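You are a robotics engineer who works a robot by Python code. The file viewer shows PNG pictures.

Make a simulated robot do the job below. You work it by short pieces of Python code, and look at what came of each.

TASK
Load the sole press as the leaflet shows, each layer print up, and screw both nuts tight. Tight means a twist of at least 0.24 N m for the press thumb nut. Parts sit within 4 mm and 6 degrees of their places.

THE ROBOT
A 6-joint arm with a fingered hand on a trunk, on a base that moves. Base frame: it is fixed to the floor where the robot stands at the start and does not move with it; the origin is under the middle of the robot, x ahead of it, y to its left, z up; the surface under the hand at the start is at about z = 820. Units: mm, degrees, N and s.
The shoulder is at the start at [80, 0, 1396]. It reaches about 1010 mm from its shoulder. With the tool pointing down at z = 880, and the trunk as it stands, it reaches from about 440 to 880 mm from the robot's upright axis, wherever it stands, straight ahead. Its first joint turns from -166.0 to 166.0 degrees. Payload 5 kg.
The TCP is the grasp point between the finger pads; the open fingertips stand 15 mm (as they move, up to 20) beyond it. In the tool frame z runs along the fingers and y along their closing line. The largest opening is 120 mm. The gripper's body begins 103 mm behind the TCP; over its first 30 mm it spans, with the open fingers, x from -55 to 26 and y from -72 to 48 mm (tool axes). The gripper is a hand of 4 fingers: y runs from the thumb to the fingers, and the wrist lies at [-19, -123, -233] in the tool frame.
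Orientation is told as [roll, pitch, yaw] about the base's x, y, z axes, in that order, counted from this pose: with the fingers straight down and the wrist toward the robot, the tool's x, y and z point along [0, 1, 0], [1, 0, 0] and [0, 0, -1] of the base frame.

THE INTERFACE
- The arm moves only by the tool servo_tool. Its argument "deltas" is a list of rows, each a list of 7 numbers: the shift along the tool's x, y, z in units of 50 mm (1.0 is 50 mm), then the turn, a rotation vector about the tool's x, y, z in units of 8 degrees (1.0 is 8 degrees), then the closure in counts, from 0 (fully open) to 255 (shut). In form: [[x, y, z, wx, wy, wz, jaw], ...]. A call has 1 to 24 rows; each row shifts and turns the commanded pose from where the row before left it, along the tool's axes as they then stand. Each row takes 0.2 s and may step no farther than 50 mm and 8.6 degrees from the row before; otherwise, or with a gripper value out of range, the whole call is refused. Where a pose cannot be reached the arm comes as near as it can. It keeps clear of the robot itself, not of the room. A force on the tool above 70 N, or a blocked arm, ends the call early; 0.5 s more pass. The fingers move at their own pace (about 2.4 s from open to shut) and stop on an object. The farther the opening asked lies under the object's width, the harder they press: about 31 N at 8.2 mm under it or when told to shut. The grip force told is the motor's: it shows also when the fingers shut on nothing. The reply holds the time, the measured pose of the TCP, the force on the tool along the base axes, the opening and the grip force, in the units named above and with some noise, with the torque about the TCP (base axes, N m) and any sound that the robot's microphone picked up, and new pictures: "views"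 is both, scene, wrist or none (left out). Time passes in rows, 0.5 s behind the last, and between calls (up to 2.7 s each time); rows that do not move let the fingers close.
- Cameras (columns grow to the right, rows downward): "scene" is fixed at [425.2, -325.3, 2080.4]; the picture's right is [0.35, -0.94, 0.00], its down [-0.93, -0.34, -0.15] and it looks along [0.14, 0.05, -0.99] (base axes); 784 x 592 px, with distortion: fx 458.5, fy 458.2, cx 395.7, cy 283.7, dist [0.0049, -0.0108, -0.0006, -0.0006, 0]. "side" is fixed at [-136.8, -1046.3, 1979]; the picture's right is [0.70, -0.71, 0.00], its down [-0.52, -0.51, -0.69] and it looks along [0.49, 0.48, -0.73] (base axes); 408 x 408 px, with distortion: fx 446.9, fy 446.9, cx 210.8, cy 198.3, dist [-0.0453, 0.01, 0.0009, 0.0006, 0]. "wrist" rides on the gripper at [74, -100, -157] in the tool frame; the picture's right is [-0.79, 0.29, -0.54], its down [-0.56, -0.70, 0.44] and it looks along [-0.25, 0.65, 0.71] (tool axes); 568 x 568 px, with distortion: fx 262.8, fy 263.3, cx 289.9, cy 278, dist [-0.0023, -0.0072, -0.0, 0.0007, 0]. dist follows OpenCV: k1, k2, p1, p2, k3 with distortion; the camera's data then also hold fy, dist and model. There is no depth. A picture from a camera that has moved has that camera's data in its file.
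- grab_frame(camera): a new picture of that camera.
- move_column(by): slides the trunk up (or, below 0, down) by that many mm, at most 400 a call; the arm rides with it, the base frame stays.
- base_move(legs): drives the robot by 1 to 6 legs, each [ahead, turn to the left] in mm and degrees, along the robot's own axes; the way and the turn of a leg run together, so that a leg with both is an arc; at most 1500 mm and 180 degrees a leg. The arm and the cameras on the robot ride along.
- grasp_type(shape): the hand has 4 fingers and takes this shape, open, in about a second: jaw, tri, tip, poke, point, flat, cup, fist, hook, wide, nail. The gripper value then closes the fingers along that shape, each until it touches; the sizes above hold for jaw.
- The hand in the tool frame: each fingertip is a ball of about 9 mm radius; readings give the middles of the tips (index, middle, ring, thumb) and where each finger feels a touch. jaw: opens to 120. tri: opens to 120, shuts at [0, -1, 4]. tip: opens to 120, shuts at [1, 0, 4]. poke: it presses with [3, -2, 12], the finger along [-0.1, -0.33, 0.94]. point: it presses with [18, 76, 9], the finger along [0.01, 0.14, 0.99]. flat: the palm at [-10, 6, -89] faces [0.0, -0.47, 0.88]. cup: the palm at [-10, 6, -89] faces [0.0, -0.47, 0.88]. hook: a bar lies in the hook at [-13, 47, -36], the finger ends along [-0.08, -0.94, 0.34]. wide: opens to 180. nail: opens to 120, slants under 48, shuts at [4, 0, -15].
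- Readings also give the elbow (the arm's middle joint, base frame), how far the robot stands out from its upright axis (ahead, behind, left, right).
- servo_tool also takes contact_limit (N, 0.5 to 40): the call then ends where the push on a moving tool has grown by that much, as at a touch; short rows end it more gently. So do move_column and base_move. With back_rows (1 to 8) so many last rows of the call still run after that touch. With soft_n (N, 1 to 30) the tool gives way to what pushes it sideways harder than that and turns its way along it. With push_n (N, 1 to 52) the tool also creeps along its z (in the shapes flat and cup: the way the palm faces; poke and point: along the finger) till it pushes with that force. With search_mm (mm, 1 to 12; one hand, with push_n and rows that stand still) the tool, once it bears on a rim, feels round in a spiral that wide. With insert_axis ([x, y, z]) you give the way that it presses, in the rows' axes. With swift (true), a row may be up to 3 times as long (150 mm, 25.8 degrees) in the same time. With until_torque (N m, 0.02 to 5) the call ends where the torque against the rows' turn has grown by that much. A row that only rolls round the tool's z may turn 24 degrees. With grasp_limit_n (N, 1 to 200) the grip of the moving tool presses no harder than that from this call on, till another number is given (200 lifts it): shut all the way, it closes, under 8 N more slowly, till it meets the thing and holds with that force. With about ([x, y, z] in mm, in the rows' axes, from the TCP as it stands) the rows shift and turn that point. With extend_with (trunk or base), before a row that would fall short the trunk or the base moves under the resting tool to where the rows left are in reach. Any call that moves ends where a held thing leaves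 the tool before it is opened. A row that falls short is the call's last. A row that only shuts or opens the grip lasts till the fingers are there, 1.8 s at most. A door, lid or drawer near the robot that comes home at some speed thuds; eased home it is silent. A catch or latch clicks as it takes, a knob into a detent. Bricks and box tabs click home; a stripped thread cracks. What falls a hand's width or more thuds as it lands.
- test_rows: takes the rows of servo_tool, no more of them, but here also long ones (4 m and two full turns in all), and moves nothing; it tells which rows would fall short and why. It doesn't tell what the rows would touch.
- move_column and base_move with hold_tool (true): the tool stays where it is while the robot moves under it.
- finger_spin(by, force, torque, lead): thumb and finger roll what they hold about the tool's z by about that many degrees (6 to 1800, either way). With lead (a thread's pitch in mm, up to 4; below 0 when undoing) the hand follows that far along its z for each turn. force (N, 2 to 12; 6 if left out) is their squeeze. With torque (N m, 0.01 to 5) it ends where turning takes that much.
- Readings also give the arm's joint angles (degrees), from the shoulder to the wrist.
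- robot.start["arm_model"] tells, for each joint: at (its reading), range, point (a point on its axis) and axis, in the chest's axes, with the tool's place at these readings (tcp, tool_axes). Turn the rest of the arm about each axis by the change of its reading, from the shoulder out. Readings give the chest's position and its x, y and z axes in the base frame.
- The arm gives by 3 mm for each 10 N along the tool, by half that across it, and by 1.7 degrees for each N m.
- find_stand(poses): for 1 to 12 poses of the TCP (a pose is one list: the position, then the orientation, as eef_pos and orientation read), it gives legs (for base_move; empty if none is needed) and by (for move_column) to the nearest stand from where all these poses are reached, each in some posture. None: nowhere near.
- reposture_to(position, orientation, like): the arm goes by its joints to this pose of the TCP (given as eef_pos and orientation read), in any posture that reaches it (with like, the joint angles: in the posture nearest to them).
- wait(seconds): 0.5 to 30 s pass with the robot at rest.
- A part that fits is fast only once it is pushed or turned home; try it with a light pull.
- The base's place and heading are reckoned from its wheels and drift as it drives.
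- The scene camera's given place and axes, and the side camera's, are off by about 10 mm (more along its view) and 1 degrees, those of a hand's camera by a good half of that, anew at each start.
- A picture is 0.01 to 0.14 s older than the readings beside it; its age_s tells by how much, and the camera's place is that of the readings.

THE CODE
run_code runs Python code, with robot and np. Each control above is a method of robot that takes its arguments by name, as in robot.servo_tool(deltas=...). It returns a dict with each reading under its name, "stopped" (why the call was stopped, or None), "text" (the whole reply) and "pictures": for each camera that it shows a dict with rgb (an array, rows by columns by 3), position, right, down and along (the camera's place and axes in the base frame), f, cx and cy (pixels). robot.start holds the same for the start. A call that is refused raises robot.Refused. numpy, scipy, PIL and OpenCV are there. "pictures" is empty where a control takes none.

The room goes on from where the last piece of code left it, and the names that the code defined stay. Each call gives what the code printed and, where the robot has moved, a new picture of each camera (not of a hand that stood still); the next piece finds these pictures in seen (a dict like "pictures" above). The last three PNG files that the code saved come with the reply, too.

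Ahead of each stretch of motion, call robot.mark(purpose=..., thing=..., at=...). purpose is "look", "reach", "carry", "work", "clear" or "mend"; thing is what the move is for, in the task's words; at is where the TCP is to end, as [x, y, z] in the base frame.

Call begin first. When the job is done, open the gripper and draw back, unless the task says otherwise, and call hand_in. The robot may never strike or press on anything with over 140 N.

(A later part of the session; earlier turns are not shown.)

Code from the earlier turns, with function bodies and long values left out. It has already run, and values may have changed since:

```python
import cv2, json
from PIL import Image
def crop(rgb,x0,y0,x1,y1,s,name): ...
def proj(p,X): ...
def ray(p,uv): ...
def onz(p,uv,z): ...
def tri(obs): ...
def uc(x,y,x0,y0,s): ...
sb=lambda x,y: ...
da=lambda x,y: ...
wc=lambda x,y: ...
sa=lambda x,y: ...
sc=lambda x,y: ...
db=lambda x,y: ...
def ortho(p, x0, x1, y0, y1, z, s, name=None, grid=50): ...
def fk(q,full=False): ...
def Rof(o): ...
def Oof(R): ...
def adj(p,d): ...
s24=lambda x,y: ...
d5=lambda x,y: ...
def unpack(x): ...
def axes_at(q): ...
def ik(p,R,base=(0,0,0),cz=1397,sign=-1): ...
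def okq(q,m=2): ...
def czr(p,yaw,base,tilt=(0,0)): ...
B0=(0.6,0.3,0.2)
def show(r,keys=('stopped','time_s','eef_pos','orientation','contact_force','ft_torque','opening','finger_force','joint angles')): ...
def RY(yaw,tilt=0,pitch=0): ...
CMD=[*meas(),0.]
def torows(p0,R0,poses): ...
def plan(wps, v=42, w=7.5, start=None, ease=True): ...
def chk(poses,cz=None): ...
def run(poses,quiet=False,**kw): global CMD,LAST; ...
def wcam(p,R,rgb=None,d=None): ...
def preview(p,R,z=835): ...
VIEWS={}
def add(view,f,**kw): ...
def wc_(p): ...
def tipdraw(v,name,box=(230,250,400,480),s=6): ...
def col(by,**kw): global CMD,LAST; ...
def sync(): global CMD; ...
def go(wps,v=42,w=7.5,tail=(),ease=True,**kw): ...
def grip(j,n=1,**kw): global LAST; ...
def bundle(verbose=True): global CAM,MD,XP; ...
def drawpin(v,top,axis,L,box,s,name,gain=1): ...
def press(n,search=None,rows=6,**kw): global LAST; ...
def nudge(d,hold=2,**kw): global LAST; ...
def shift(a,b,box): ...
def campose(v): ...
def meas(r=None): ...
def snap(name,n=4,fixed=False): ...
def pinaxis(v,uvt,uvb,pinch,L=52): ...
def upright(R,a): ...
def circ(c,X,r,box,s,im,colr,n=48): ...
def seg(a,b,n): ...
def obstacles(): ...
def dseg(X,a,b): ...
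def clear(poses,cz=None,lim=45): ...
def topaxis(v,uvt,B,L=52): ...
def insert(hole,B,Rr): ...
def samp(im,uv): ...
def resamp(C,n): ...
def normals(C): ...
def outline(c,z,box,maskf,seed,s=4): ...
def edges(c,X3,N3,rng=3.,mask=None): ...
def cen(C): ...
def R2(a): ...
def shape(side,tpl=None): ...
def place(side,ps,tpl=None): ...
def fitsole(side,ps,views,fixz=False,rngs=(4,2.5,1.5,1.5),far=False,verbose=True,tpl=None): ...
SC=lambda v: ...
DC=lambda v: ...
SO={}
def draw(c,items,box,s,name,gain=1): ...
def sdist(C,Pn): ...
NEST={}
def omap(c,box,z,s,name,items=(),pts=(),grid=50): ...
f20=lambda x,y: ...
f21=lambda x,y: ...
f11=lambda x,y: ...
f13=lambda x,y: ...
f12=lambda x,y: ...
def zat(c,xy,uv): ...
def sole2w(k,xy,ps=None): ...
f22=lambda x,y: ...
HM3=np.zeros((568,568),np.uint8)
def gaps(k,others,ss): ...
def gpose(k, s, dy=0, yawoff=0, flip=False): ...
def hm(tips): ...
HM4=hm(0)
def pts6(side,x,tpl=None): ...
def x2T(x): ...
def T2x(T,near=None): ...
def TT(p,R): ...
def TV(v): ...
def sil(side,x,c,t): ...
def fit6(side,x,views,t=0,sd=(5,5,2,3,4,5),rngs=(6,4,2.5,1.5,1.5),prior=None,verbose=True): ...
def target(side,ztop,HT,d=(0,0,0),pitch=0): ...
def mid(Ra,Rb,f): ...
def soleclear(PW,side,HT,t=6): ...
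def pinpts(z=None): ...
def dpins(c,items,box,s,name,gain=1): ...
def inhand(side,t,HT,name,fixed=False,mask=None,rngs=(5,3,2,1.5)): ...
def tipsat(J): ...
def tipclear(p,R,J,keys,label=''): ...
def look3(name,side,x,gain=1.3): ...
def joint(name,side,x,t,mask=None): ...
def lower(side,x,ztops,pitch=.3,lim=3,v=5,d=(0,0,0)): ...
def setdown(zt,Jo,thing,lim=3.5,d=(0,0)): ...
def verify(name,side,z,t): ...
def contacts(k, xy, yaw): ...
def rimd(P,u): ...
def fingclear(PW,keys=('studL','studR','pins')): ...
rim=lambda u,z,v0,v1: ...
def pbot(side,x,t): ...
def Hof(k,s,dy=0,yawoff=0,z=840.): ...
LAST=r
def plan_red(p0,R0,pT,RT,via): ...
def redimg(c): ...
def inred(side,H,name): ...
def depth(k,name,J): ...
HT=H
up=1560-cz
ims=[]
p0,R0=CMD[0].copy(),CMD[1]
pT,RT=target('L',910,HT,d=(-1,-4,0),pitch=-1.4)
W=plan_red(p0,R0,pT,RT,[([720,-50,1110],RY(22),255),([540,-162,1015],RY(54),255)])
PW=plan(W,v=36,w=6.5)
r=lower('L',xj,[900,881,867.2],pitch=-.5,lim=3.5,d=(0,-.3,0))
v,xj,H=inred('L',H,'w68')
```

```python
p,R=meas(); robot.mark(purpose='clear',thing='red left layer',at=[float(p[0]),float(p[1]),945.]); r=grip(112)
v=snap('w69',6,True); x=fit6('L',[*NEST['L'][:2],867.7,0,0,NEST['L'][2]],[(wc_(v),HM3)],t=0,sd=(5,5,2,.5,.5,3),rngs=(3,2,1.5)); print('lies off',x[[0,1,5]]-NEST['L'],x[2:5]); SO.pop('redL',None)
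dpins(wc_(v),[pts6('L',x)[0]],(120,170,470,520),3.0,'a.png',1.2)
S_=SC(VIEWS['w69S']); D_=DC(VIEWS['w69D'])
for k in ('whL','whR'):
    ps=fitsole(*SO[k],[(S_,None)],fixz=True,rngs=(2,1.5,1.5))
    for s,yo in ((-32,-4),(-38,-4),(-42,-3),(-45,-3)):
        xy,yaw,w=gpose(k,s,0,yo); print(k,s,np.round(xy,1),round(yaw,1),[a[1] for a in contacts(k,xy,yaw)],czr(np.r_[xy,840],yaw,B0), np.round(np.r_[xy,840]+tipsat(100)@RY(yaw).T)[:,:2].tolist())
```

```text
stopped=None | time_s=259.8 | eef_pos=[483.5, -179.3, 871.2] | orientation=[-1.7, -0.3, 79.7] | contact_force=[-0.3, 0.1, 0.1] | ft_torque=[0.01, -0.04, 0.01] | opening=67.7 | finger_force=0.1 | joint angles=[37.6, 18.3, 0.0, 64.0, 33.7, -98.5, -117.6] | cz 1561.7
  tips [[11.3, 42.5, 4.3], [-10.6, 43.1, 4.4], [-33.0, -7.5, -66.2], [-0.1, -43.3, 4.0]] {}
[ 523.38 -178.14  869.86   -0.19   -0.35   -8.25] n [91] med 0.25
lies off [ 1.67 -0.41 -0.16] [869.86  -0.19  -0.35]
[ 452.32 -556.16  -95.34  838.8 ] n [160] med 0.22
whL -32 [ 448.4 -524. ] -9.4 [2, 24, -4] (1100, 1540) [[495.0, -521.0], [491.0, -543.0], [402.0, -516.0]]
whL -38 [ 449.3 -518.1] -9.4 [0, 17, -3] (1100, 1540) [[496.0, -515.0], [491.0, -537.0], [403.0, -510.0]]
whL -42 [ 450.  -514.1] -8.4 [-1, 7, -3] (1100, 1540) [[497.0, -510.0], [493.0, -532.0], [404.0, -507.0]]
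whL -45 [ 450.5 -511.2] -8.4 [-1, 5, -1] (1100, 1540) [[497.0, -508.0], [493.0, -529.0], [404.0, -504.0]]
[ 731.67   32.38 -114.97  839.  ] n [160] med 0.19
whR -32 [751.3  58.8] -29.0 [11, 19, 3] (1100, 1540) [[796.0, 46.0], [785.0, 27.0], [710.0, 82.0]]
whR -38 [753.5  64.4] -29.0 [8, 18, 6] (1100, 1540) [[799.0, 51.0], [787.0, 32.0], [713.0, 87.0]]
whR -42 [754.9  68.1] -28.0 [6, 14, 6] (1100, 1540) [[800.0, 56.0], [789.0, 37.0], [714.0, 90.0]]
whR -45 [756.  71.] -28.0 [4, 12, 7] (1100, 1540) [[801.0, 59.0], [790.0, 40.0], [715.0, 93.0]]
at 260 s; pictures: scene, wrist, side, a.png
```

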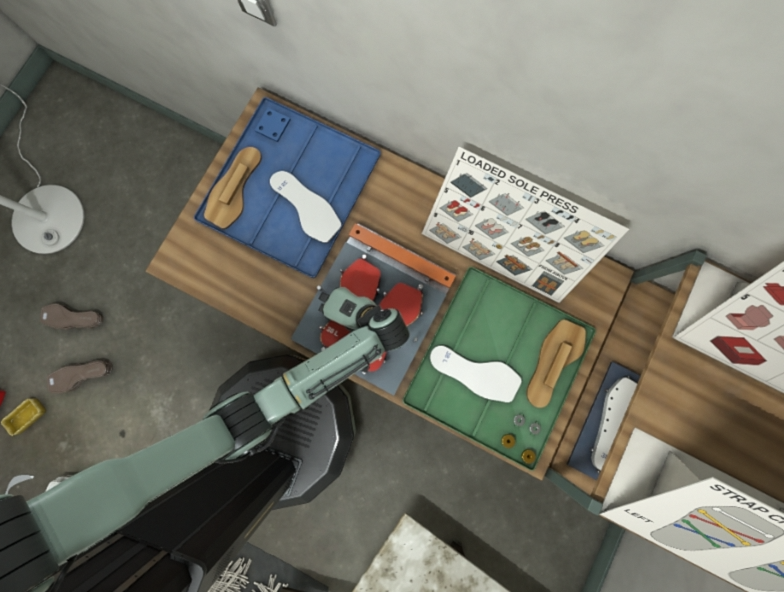

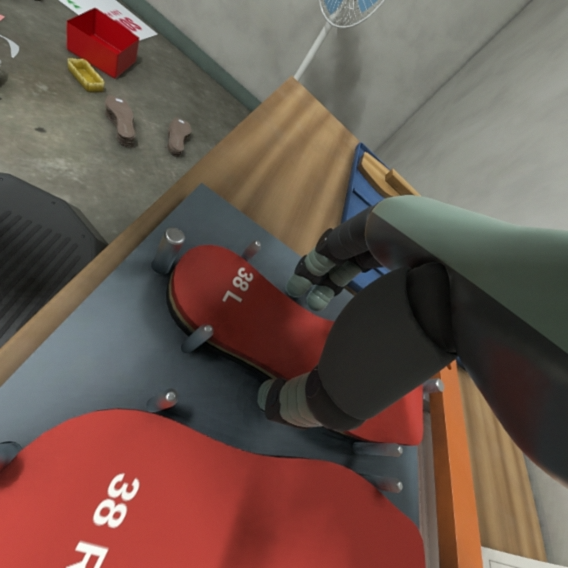

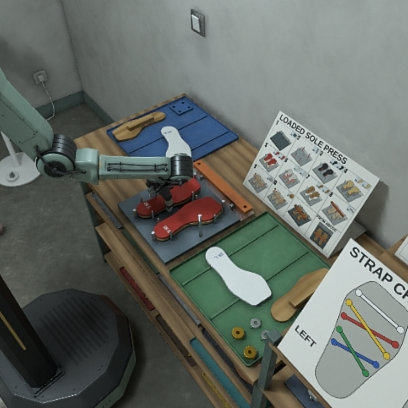

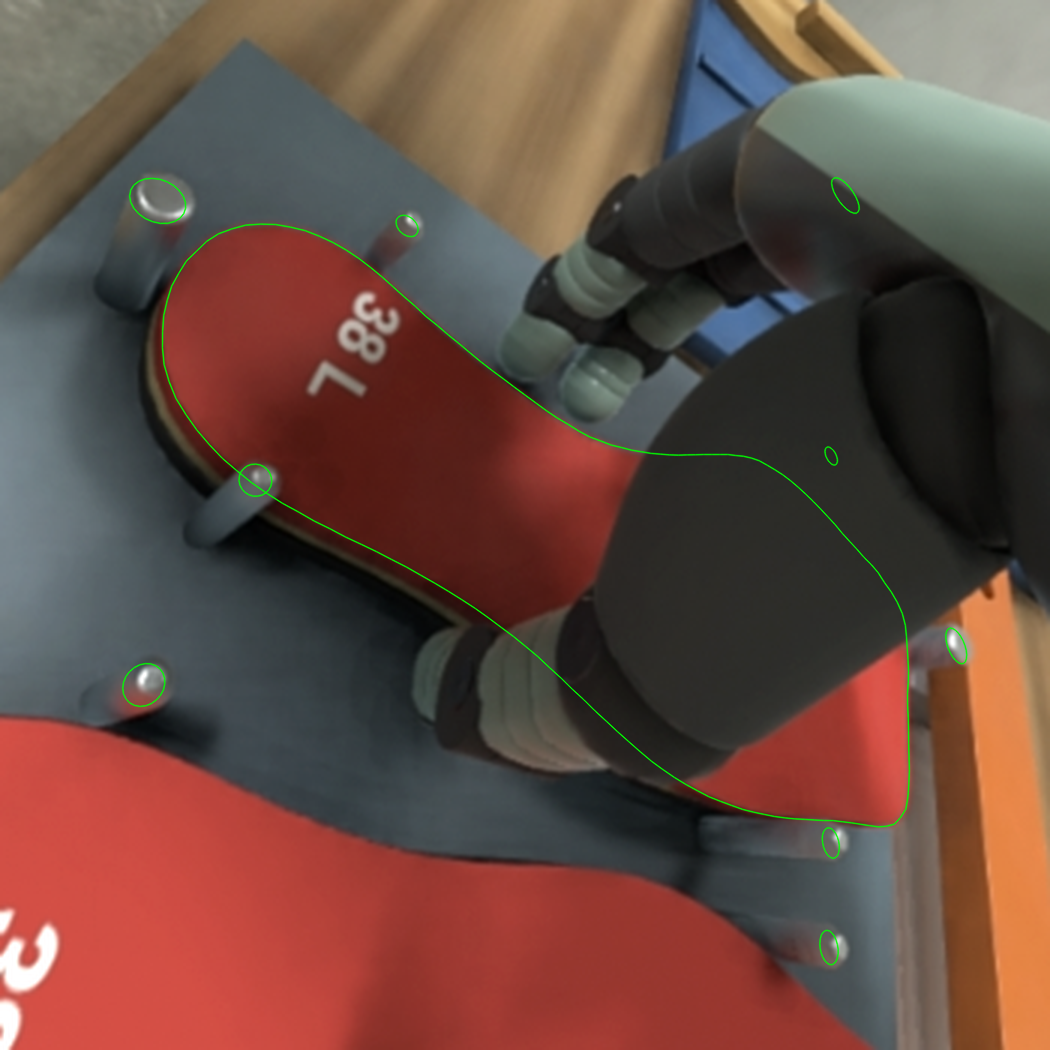

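```python
sync(); p0,R0=CMD[0].copy(),CMD[1]; cz=LAST['chest position'][2]
xy,yaw,w=gpose('whR',-38,0,-2); J=92
Tw=tipclear(np.r_[xy,840],RY(yaw),J,['whR'],J)
W=[(p0+[-1,-2,74],R0,112),(p0+[12,6,116],RY(66),112),([600,-70,995],RY(22),J),(np.r_[xy+[-14,-12],935],RY(yaw+8),J),(np.r_[xy,895],RY(yaw),J)]
PW=plan(W); chk(PW); clear(PW); fingclear(PW); print(np.round(ik(*PW[-1][:2],B0,cz)))
r=go(W[:1],v=40,ease=False,quiet=True)
robot.mark(purpose='reach',thing='white right layer',at=[float(xy[0]),float(xy[1]),840.])
r=go(W[1:])
v=snap('w70',6,True); c=wc_(v)
x=fit6('L',[*NEST['L'][:2],868,0,0,NEST['L'][2]],[(SC(VIEWS['w70S']),None),(DC(VIEWS['w70D']),None)],t=0,sd=(5,5,.01,.01,.01,5),rngs=(2,1.5)); print('redL off',x[[0,1,5]]-NEST['L'])
ps=fitsole(*SO['whR'],[(c,HM3)],fixz=True,rngs=(4,2.5,1.5,1.5)); SO['whR']=('R',ps)
Tw=tipclear(v['eef'],v['R'],J,['whR']); print(v['eef'],gpose('whR',-38,0,-2))
draw(c,[place('R',ps)[0]],(100,150,480,530),2.6,'a.png',1.)
```

```text
92 {'whR': [19.8, 14.6, 19.6]}
18 rows; q min [ -10.    8.    0.   49.  -28. -111. -115.] max [ 38.  30.   0.  99.  38. -52.  49.]
clearance {}
finger clearance {(0, 'studL'): (29, 4), (1, 'studL'): (26, 0)}
[-10.  30.   0.  49. -28. -52.  49.]
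stopped=None | time_s=264.4 | eef_pos=[754.6, 64.3, 894.8] | orientation=[0.1, 0.1, -26.9] | contact_force=[-0.1, -0.3, -0.7] | ft_torque=[-0.01, -0.02, 0.02] | opening=77.4 | finger_force=0.0 | joint angles=[-10.3, 30.6, 0.0, 48.4, -27.6, -51.5, 49.4] | cz 1561.7
  err [2.64 0.87 0.41] [ 0.04 -0.04  0.17]
[ 522.77 -178.64  868.      0.     -0.     -7.96] n [156, 157] med 0.15
redL off [ 1.06 -0.91  0.13]
[ 732.58   33.86 -115.06  839.  ] n [112] med 0.27
 {'whR': [21.5, 16.5, 17.8]}
[756.16  65.24 895.41] (array([754.39,  65.6 ]), np.float64(-27.06318002733535), np.float64(57.88392053501655))
at 264 s; pictures: scene, wrist, side, a.png
```

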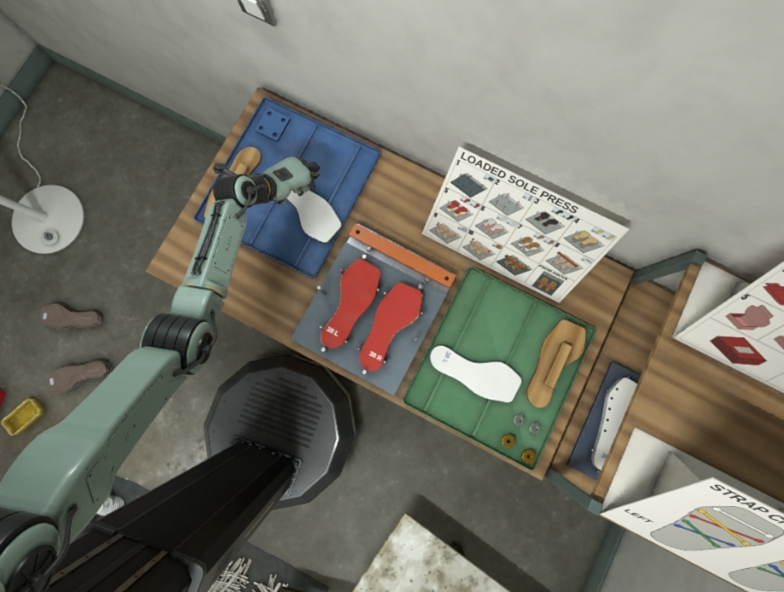

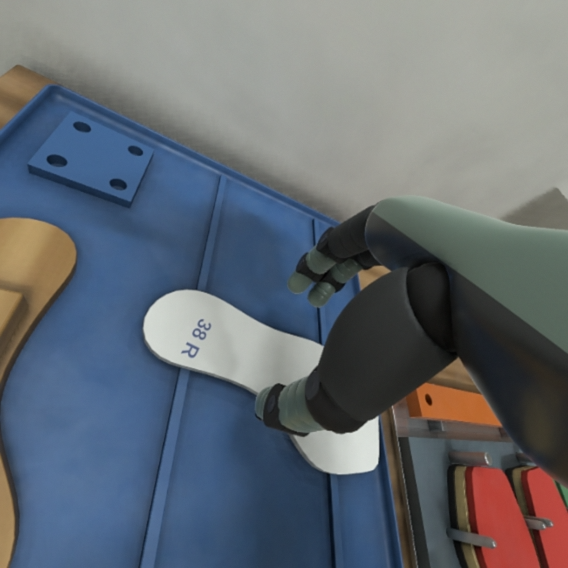

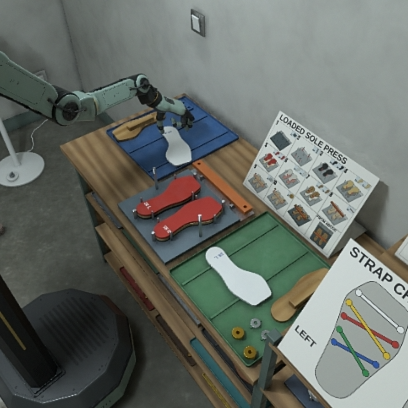

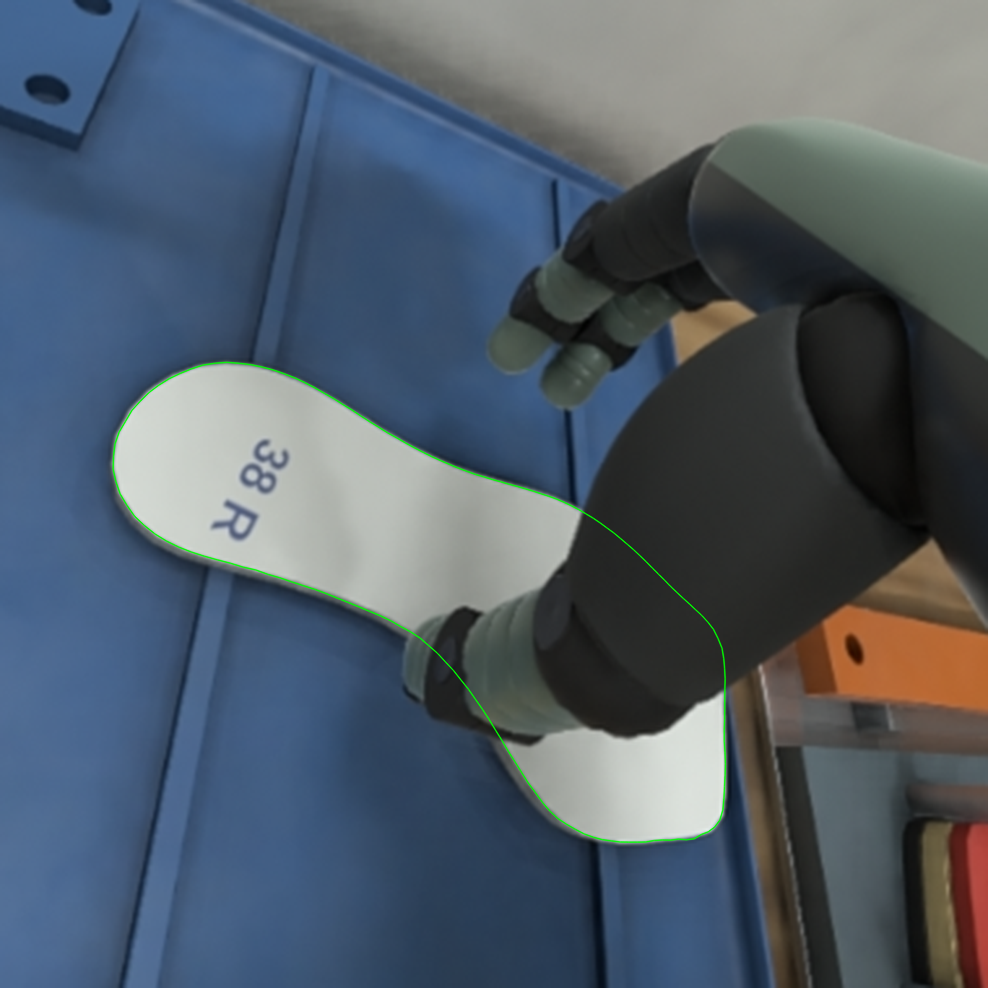

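```python
r=col(840.6-(v['eef'][2]+LAST['eef_pos'][2])/2); print(r.get('touch'))
v,x,HT=depth('whR','w71',J)
if HT[2,3]<2.0:
    r=grip(255,2,grasp_limit_n=20)
```

```text
stopped=None | time_s=265.7 | eef_pos=[754.6, 63.6, 840.9] | orientation=[0.0, 0.1, -26.9] | contact_force=[-0.3, 1.2, -0.9] | ft_torque=[0.02, -0.03, 0.01] | opening=77.4 | finger_force=0.1 | joint angles=[-10.3, 30.5, 0.0, 48.6, -27.5, -51.6, 49.2] | cz 1506.6
  err [ 2.21 -0.24  1.34]
None
[ 732.36   33.06  839.29   -0.11    0.01 -115.18] n [104] med 0.24
[755.73  64.13 841.83] in hand [ -38.28   -6.78    2.54 -180.      0.01  178.28]
tips from edge [21.34 16.25 18.01] [837.04 836.94 838.73]
at 266 s; pictures: scene, wrist, side
```

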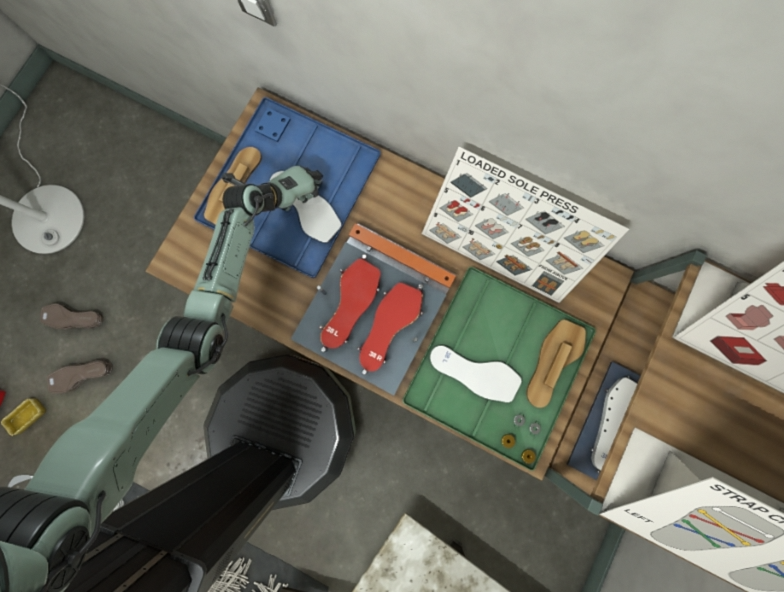

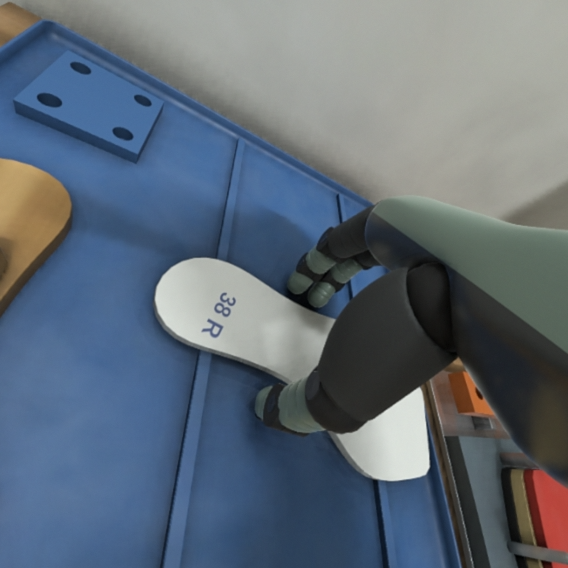

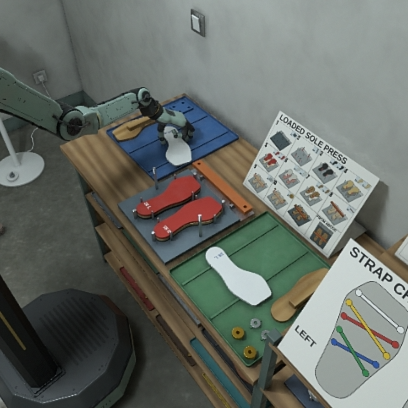

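```python
r=col(-1.8); print(r.get('touch'))
v,x,HT=depth('whR','w71',J)
if HT[2,3]<1.8:
    r=grip(255,2,grasp_limit_n=20)
    robot.mark(purpose='carry',thing='white right layer',at=[466.,-280.,876.])
    r=col(1560.5-LAST['chest position'][2]); print(r.get('touch'))
    v,x,H=inhand('R',0,HT,'w72',rngs=(8,5,3,2,1.5))
    draw(wc_(v),[pts6('R',x)[0],pbot('R',x,7)],(130,180,480,530),3.0,'a.png',1.)
    HT=H; sync(); p0,R0=CMD[0].copy(),CMD[1]
    pT,RT=target('R',911,HT,pitch=-0.7); print(pT,Oof(RT),p0)
    W=plan_red(p0,R0,pT,RT,[(p0+[-18,-14,70],RY(-17),255),([610,-105,1000],RY(20),255),([492,-250,990],RY(56),255)])
    PW=plan(W,v=36,w=6.5); chk(PW); clear(PW); soleclear(PW,'R',HT,7); fingclear([(p,R,125) for p,R,j in PW])
```

```text
stopped=None | time_s=266.2 | eef_pos=[755.9, 64.6, 839.8] | orientation=[0.0, 0.0, -26.9] | contact_force=[0.6, 0.5, 1.7] | ft_torque=[-0.06, -0.05, 0.0] | opening=77.3 | finger_force=0.1 | joint angles=[-10.3, 30.7, 0.0, 47.9, -27.8, -51.1, 49.6] | cz 1506.7
  err [ 2.23 -0.26 -0.03]
[None, [-16.5, 47.2, 14.8], None, None]
[ 731.75   32.98  837.82   -0.09   -0.1  -115.1 ] n [105] med 0.26
[755.75  64.11 838.67] in hand [-38.61  -7.38   0.92 179.92   0.   178.31]
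tips from edge [21.96 16.91 17.4 ] [833.95 833.88 835.47]
stopped=None | time_s=267.7 | eef_pos=[755.6, 64.7, 839.3] | orientation=[0.1, 0.0, -26.9] | contact_force=[0.0, 0.9, 2.3] | ft_torque=[0.01, -0.02, 0.02] | opening=54.3 | finger_force=20.1 | joint angles=[-10.3, 30.6, 0.0, 47.9, -27.9, -51.0, 49.7] | cz 1506.6
  tips [[11.0, 33.4, 5.0], [-10.8, 37.3, 4.9], [-33.2, -7.9, -66.7], [0.2, -39.4, 2.7]] {'touch': [[12.1, 27.4, 7.4], [-12.6, 30.2, 4.3], None, [1.0, -31.6, 3.7]]}
stopped=None | time_s=269.0 | eef_pos=[755.3, 63.7, 893.3] | orientation=[0.1, 0.1, -26.9] | contact_force=[0.4, 0.5, -0.2] | ft_torque=[0.01, -0.02, -0.02] | opening=51.4 | finger_force=20.2 | joint angles=[-10.3, 30.4, 0.0, 48.9, -27.5, -51.7, 49.2] | cz 1559.0
  err [ 2.36 -0.86  1.45]
[[11.2, 26.6, 5.0], [-11.8, 29.8, 4.1], None, [0.2, -31.5, 3.7]]
[ 731.34   33.09  892.65   -0.5     1.61 -116.01] n [98] med 0.19
  off nest [ 227.64  327.54 -106.83] in hand [-38.24  -8.11   1.41 179.47  -1.64 179.09]
[ 467.45 -279.77  910.93] [-2.33 -0.56 79.92] [755.88  63.52 894.04]
20 rows; q min [ -10.   11.    0.   56.  -25. -112. -125.] max [ 49.  28.   0.  96.  38. -55.  44.]
clearance {}
sole clearance {'pins': (19, 19), 'studL': (50, 10), 'studR': (35, 17)}
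finger clearance {}
at 269 s; pictures: scene, wrist, side, a.png
```

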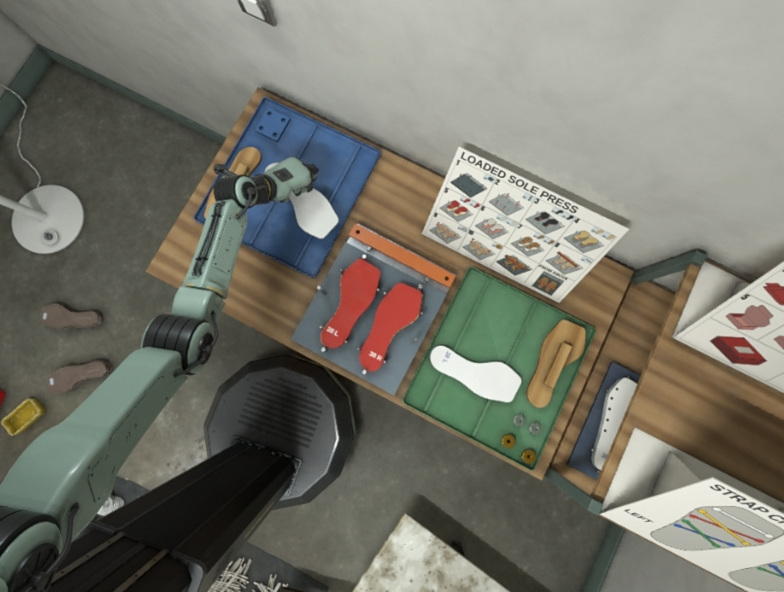

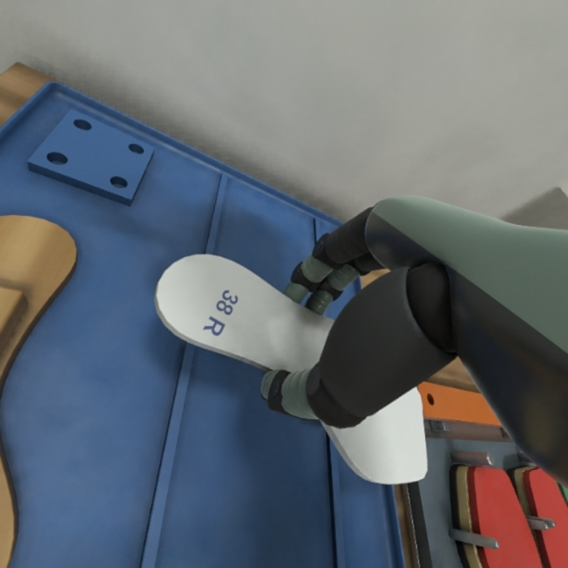

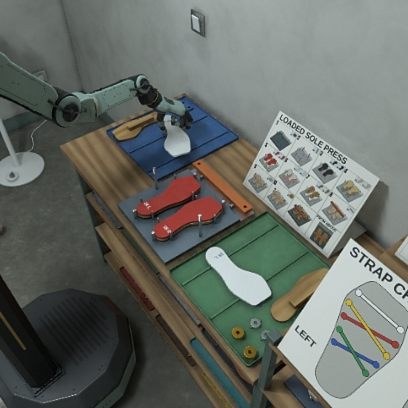

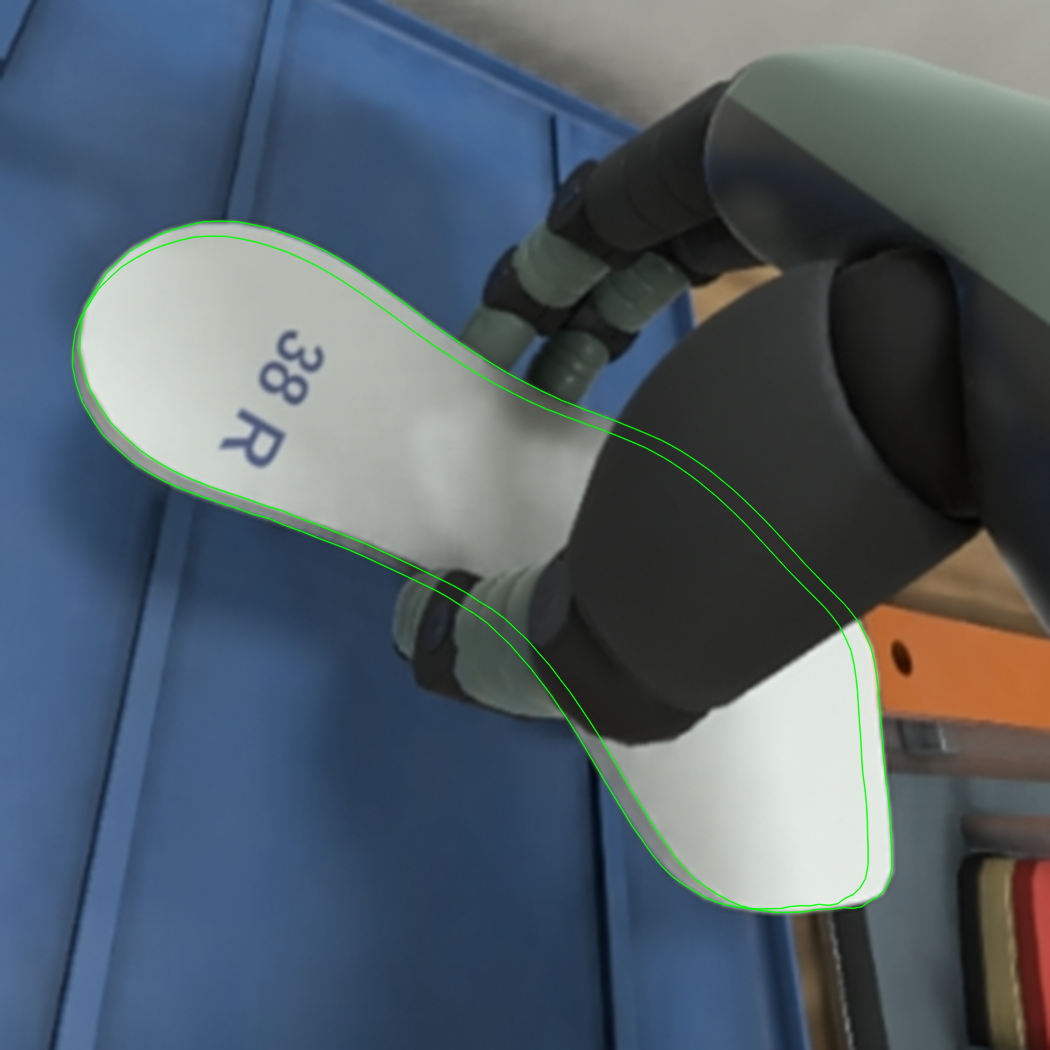

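```python
r=run(PW); print(r.get('touch'))
v,x,H=inhand('R',0,HT,'w73',True,rngs=(5,3,2,1.5)); xj=joint('w73','R',x,0)
dpins(wc_(v),[pts6('R',xj)[0],pbot('R',xj,7)],(120,200,470,540),3.0,'a.png',1.)
```

```text
stopped=None | time_s=274.0 | eef_pos=[468.2, -280.1, 911.1] | orientation=[-2.2, -0.6, 79.9] | contact_force=[-0.4, -0.1, -0.9] | ft_torque=[0.02, 0.0, -0.03] | opening=51.1 | finger_force=20.0 | joint angles=[47.2, 26.9, 0.0, 57.8, 31.7, -105.7, -124.8] | cz 1559.1
  err [-0.51 -0.3   1.96] [0.15 0.07 0.06]
[[10.3, 25.8, 4.8], [-11.9, 30.0, 5.8], None, [-0.3, -31.2, 3.3]]
[ 503.16 -296.88  913.84    0.93    2.16   -8.12] n [97] med 0.18
  off nest [-0.54 -2.42  1.06] in hand [ -38.61  -10.23    0.44 -179.69   -4.42  178.13]
off nest: joint [-0.55 -2.32  0.87] scene [ 0.65 -1.73 -0.32] z,roll,pitch [913.43   1.26   1.91]
at 274 s; pictures: scene, wrist, side, a.png
```

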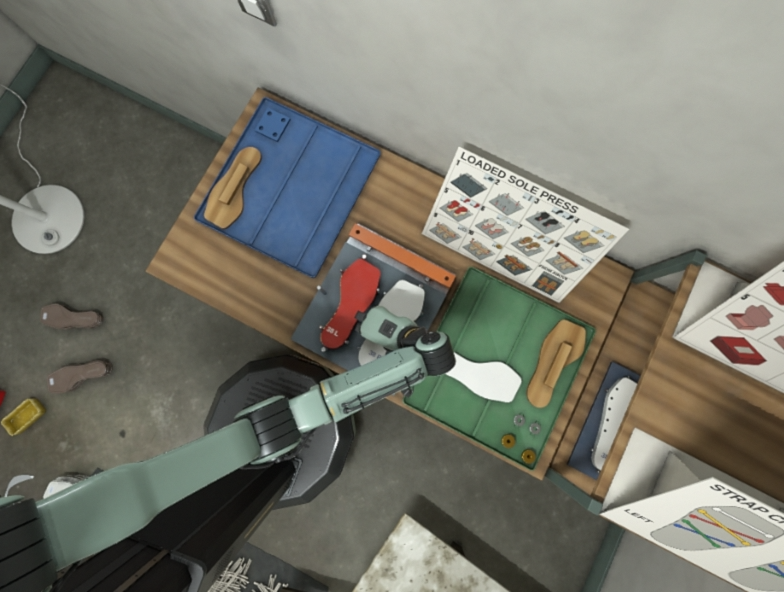

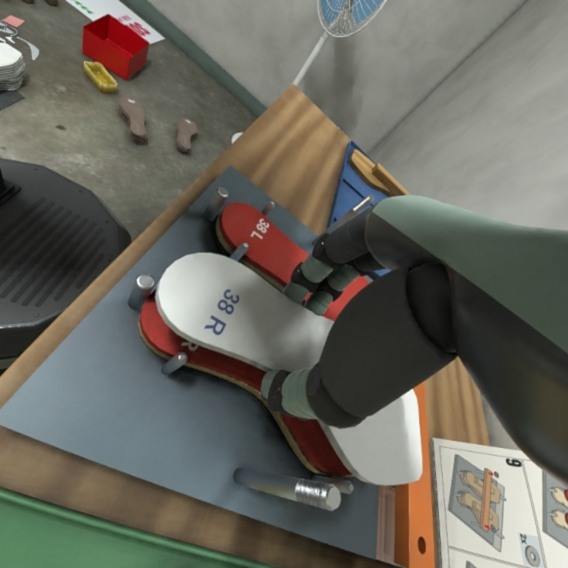

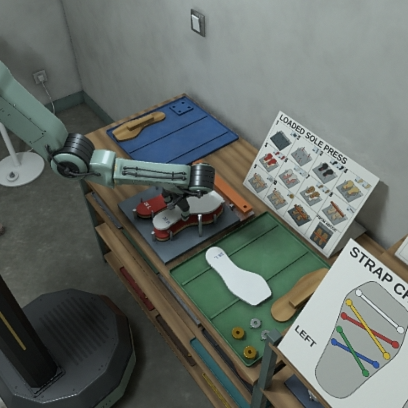

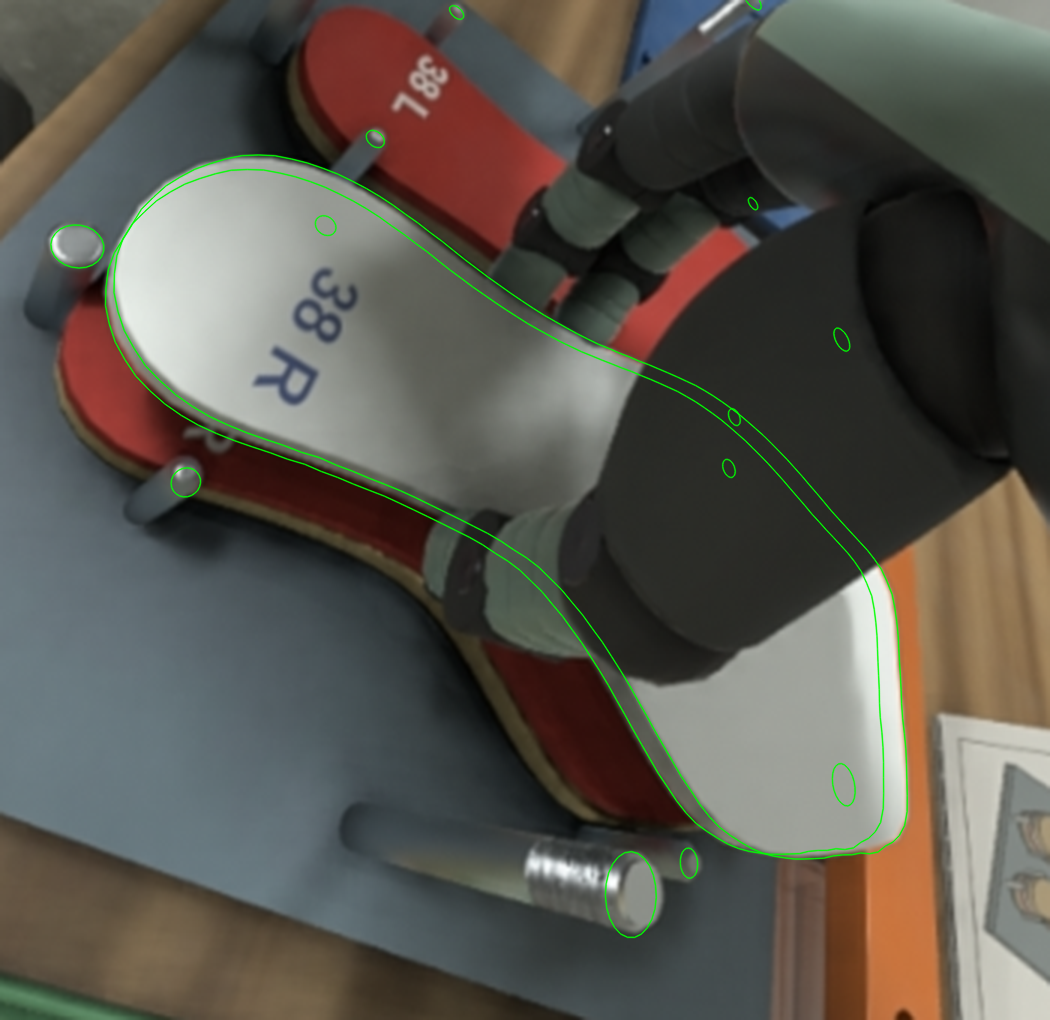

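```python
x0=T2x(TV(v)@HT); print('from old hold',x0[[0,1,5]]-NEST['R'],x0[2:5])
def whimg(c,lo=.55,hi=.85):
    a=c['rgb'].astype(np.float32)+3; q=a.min(2)/a.max(2); m=np.clip((q-lo)/(hi-lo),0,1)*np.clip((a.max(2)-25)/40,0,1)
    return c|{'rgb':np.repeat((m*255).astype(np.uint8)[...,None],3,2)}
for t,im,rg in ((7,wc_(v),(3,2,1.5)),(7,whimg(wc_(v)),(4,3,2,1.5)),(0,wc_(v),(2,1.5,1))):
    xa=fit6('R',x0,[(im,HM4)],t=t,rngs=rg); print(t,xa[[0,1,5]]-NEST['R'],T2x(np.linalg.inv(TV(v))@x2T(xa)))
for z in (911,913):
    xs=fit6('R',np.r_[xj[:2],z,0,1,xj[5]],[(SC(VIEWS['w73S']),None)],t=0,sd=(5,5,.01,.01,.01,5),rngs=(2,1.5,1.5)); print('scene',xs[[0,1,5]]-NEST['R'])
dpins(SC(VIEWS['w73S']),[pts6('R',xs)[0]],(340,265,440,385),9,'b.png',1.)
a=crop(VIEWS['w72']['rgb'],140,240,340,400,5,'a.png'); b=crop(v['rgb'],140,240,340,400,5,'a.png'); Image.fromarray(np.vstack([a,b])).save('a.png')
```

```text
from old hold [-0.49 -0.26  0.06] [912.88   0.14  -0.61]
[ 503.4  -295.26  911.48    0.29    0.92   -9.59] n [96] med 0.17
7 [-0.3  -0.81 -0.41] [-38.47  -8.63   2.82 179.61  -3.16 179.59]
[ 503.52 -295.73  912.21    0.69    1.35   -9.49] n [84] med 0.25
7 [-0.18 -1.28 -0.31] [ -38.7    -9.06    2.08 -179.99   -3.6   179.49]
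[ 503.29 -295.19  911.7    -0.2     1.01   -9.54] n [99] med 0.13
0 [-0.41 -0.74 -0.36] [-38.36  -8.58   2.59 179.11  -3.26 179.53]
[ 504.49 -295.96  911.      0.      1.     -9.58] n [109] med 0.16
scene [ 0.78 -1.5  -0.4 ]
[ 504.16 -296.05  913.      0.      1.     -9.53] n [109] med 0.15
scene [ 0.45 -1.6  -0.35]
at 274 s; pictures: b.png, a.png
```

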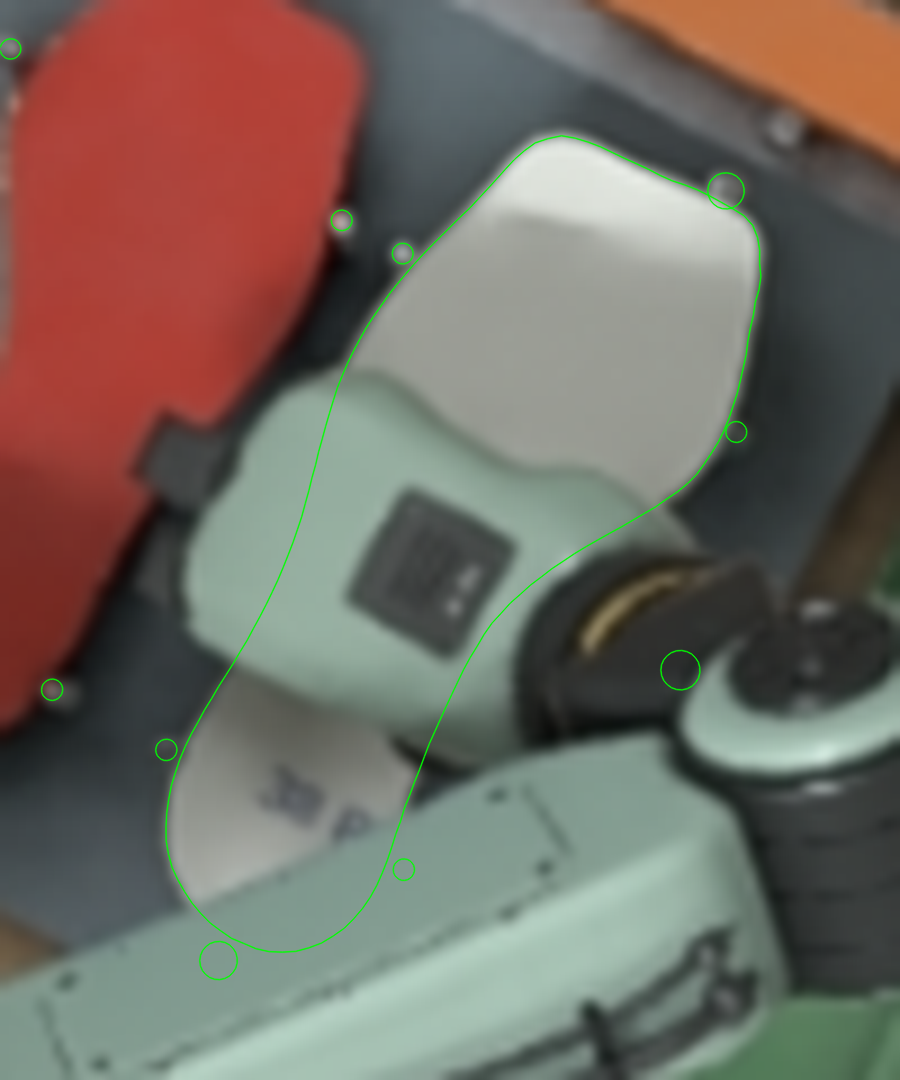

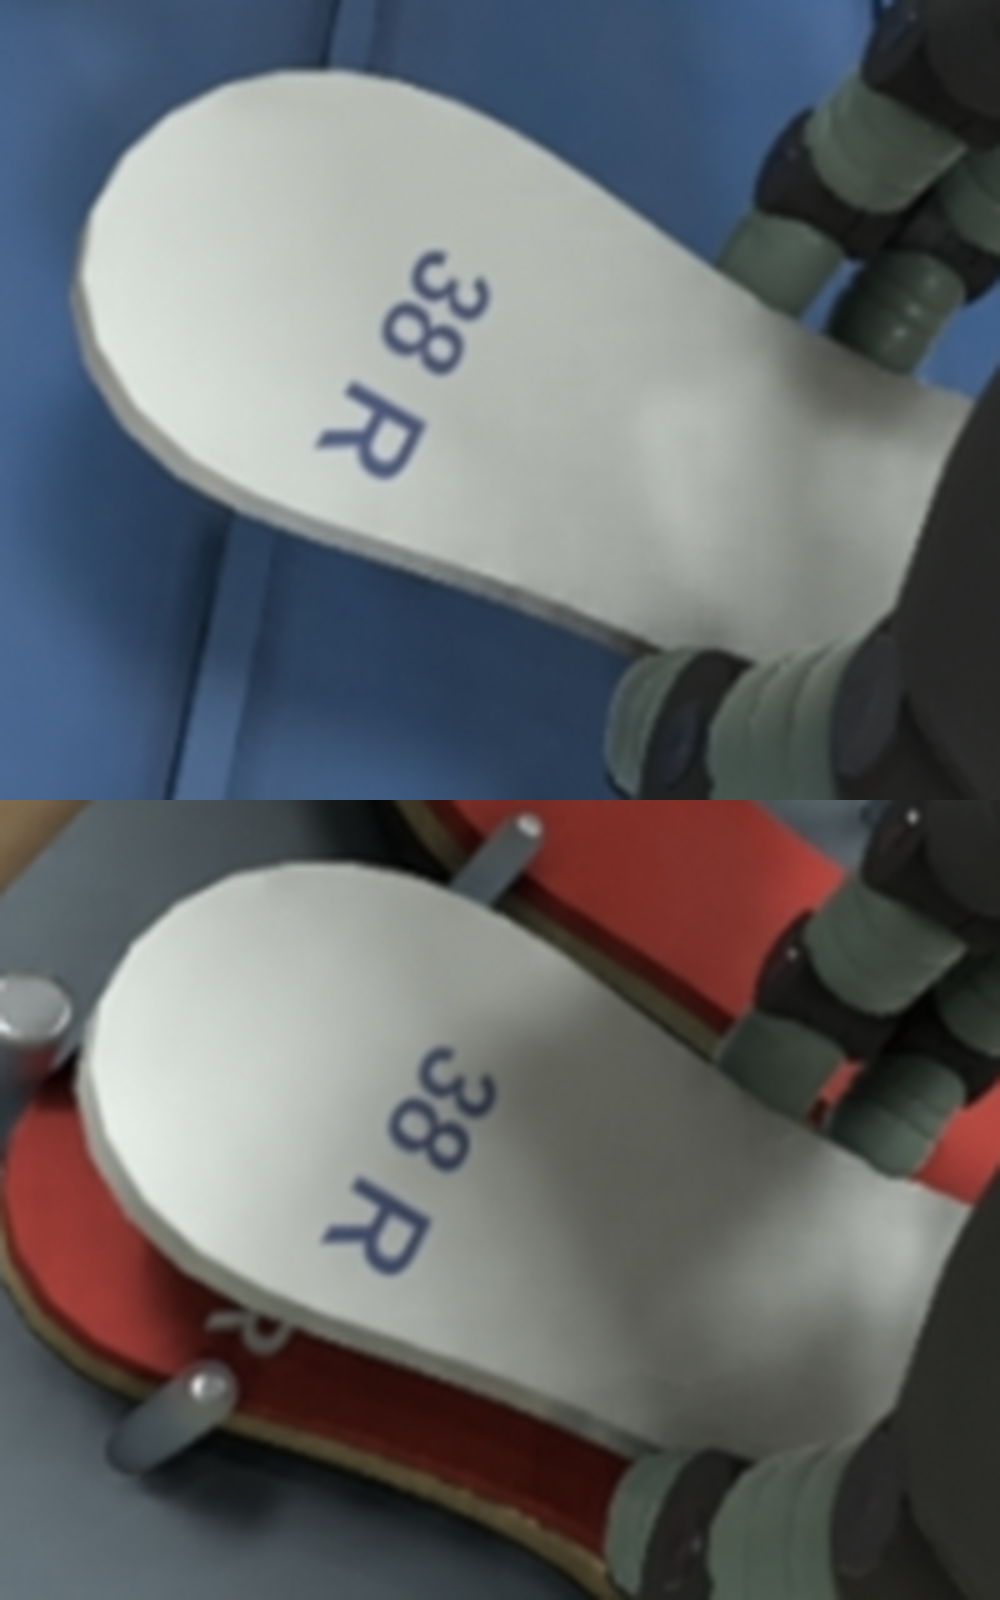

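```python
xb=np.array([NEST['R'][0]+.1,NEST['R'][1]-1.1,911.4,0.,1.0,NEST['R'][2]-.38]); H=np.linalg.inv(TV(v))@x2T(xb)
r=lower('R',xb,[900,885,874.0],pitch=-.2,lim=3.5,d=(0,.2,0)); print(r.get('touch'))
v,x,H=inhand('R',0,H,'w74',True,rngs=(2,1.5,1)); 
if abs(x[2]-875.5)<3 and np.abs(x[[0,1,5]]-NEST['R']).max()<2.5 and np.abs(x[3:5]).max()<2.5:
    p,R=meas(); robot.mark(purpose='clear',thing='white right layer',at=[float(p[0]),float(p[1]),945.]); r=grip(108)
    v=snap('w75',6,True); x=fit6('R',[*NEST['R'][:2],874.5,0,0,NEST['R'][2]],[(wc_(v),HM3)],t=0,sd=(5,5,2,.5,.5,3),rngs=(3,2,1.5)); print('lies off',x[[0,1,5]]-NEST['R'],x[2:5])
dpins(wc_(v),[pts6('R',x)[0]],(120,200,470,540),3.0,'a.png',1.)
```

```text
stopped=stopped in row 8: the force on the tool changed by as much as was asked; the commanded pose now lies on the row's line, as far along as the tool got | time_s=276.3 | eef_pos=[466.5, -279.8, 877.3] | orientation=[-3.4, -0.7, 80.3] | contact_force=[-0.3, 0.2, 1.5] | ft_torque=[-0.04, 0.05, -0.01] | opening=51.2 | finger_force=20.0 | joint angles=[47.5, 27.7, 0.0, 50.6, 31.3, -99.7, -129.5] | cz 1558.5
  err [-1.   -1.26  2.73] [-0.04 -0.03 -0.02]
[[11.2, 25.6, 5.1], [-11.6, 30.2, 5.2], None, [0.0, -31.1, 3.3]]
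[ 502.29 -295.06  877.     -0.39   -0.04   -9.24] n [98] med 0.19
  off nest [-1.41 -0.6  -0.06] in hand [-38.45  -8.45   2.65 178.95  -3.44 179.6 ]
stopped=None | time_s=277.8 | eef_pos=[466.9, -280.1, 877.0] | orientation=[-3.5, -0.6, 80.3] | contact_force=[-0.1, 0.1, 0.1] | ft_torque=[0.01, 0.01, 0.01] | opening=69.2 | finger_force=0.1 | joint angles=[47.5, 27.7, 0.0, 50.5, 31.3, -99.7, -129.6] | cz 1558.5
  tips [[12.2, 43.2, 4.8], [-11.2, 43.7, 4.7], [-33.1, -7.5, -66.3], [-0.2, -45.6, 3.0]] {}
[ 502.34 -295.11  876.97   -0.32   -0.03   -9.25] n [103] med 0.21
lies off [-1.36 -0.66 -0.07] [876.97  -0.32  -0.03]
at 278 s; pictures: scene, wrist, side, a.png
```

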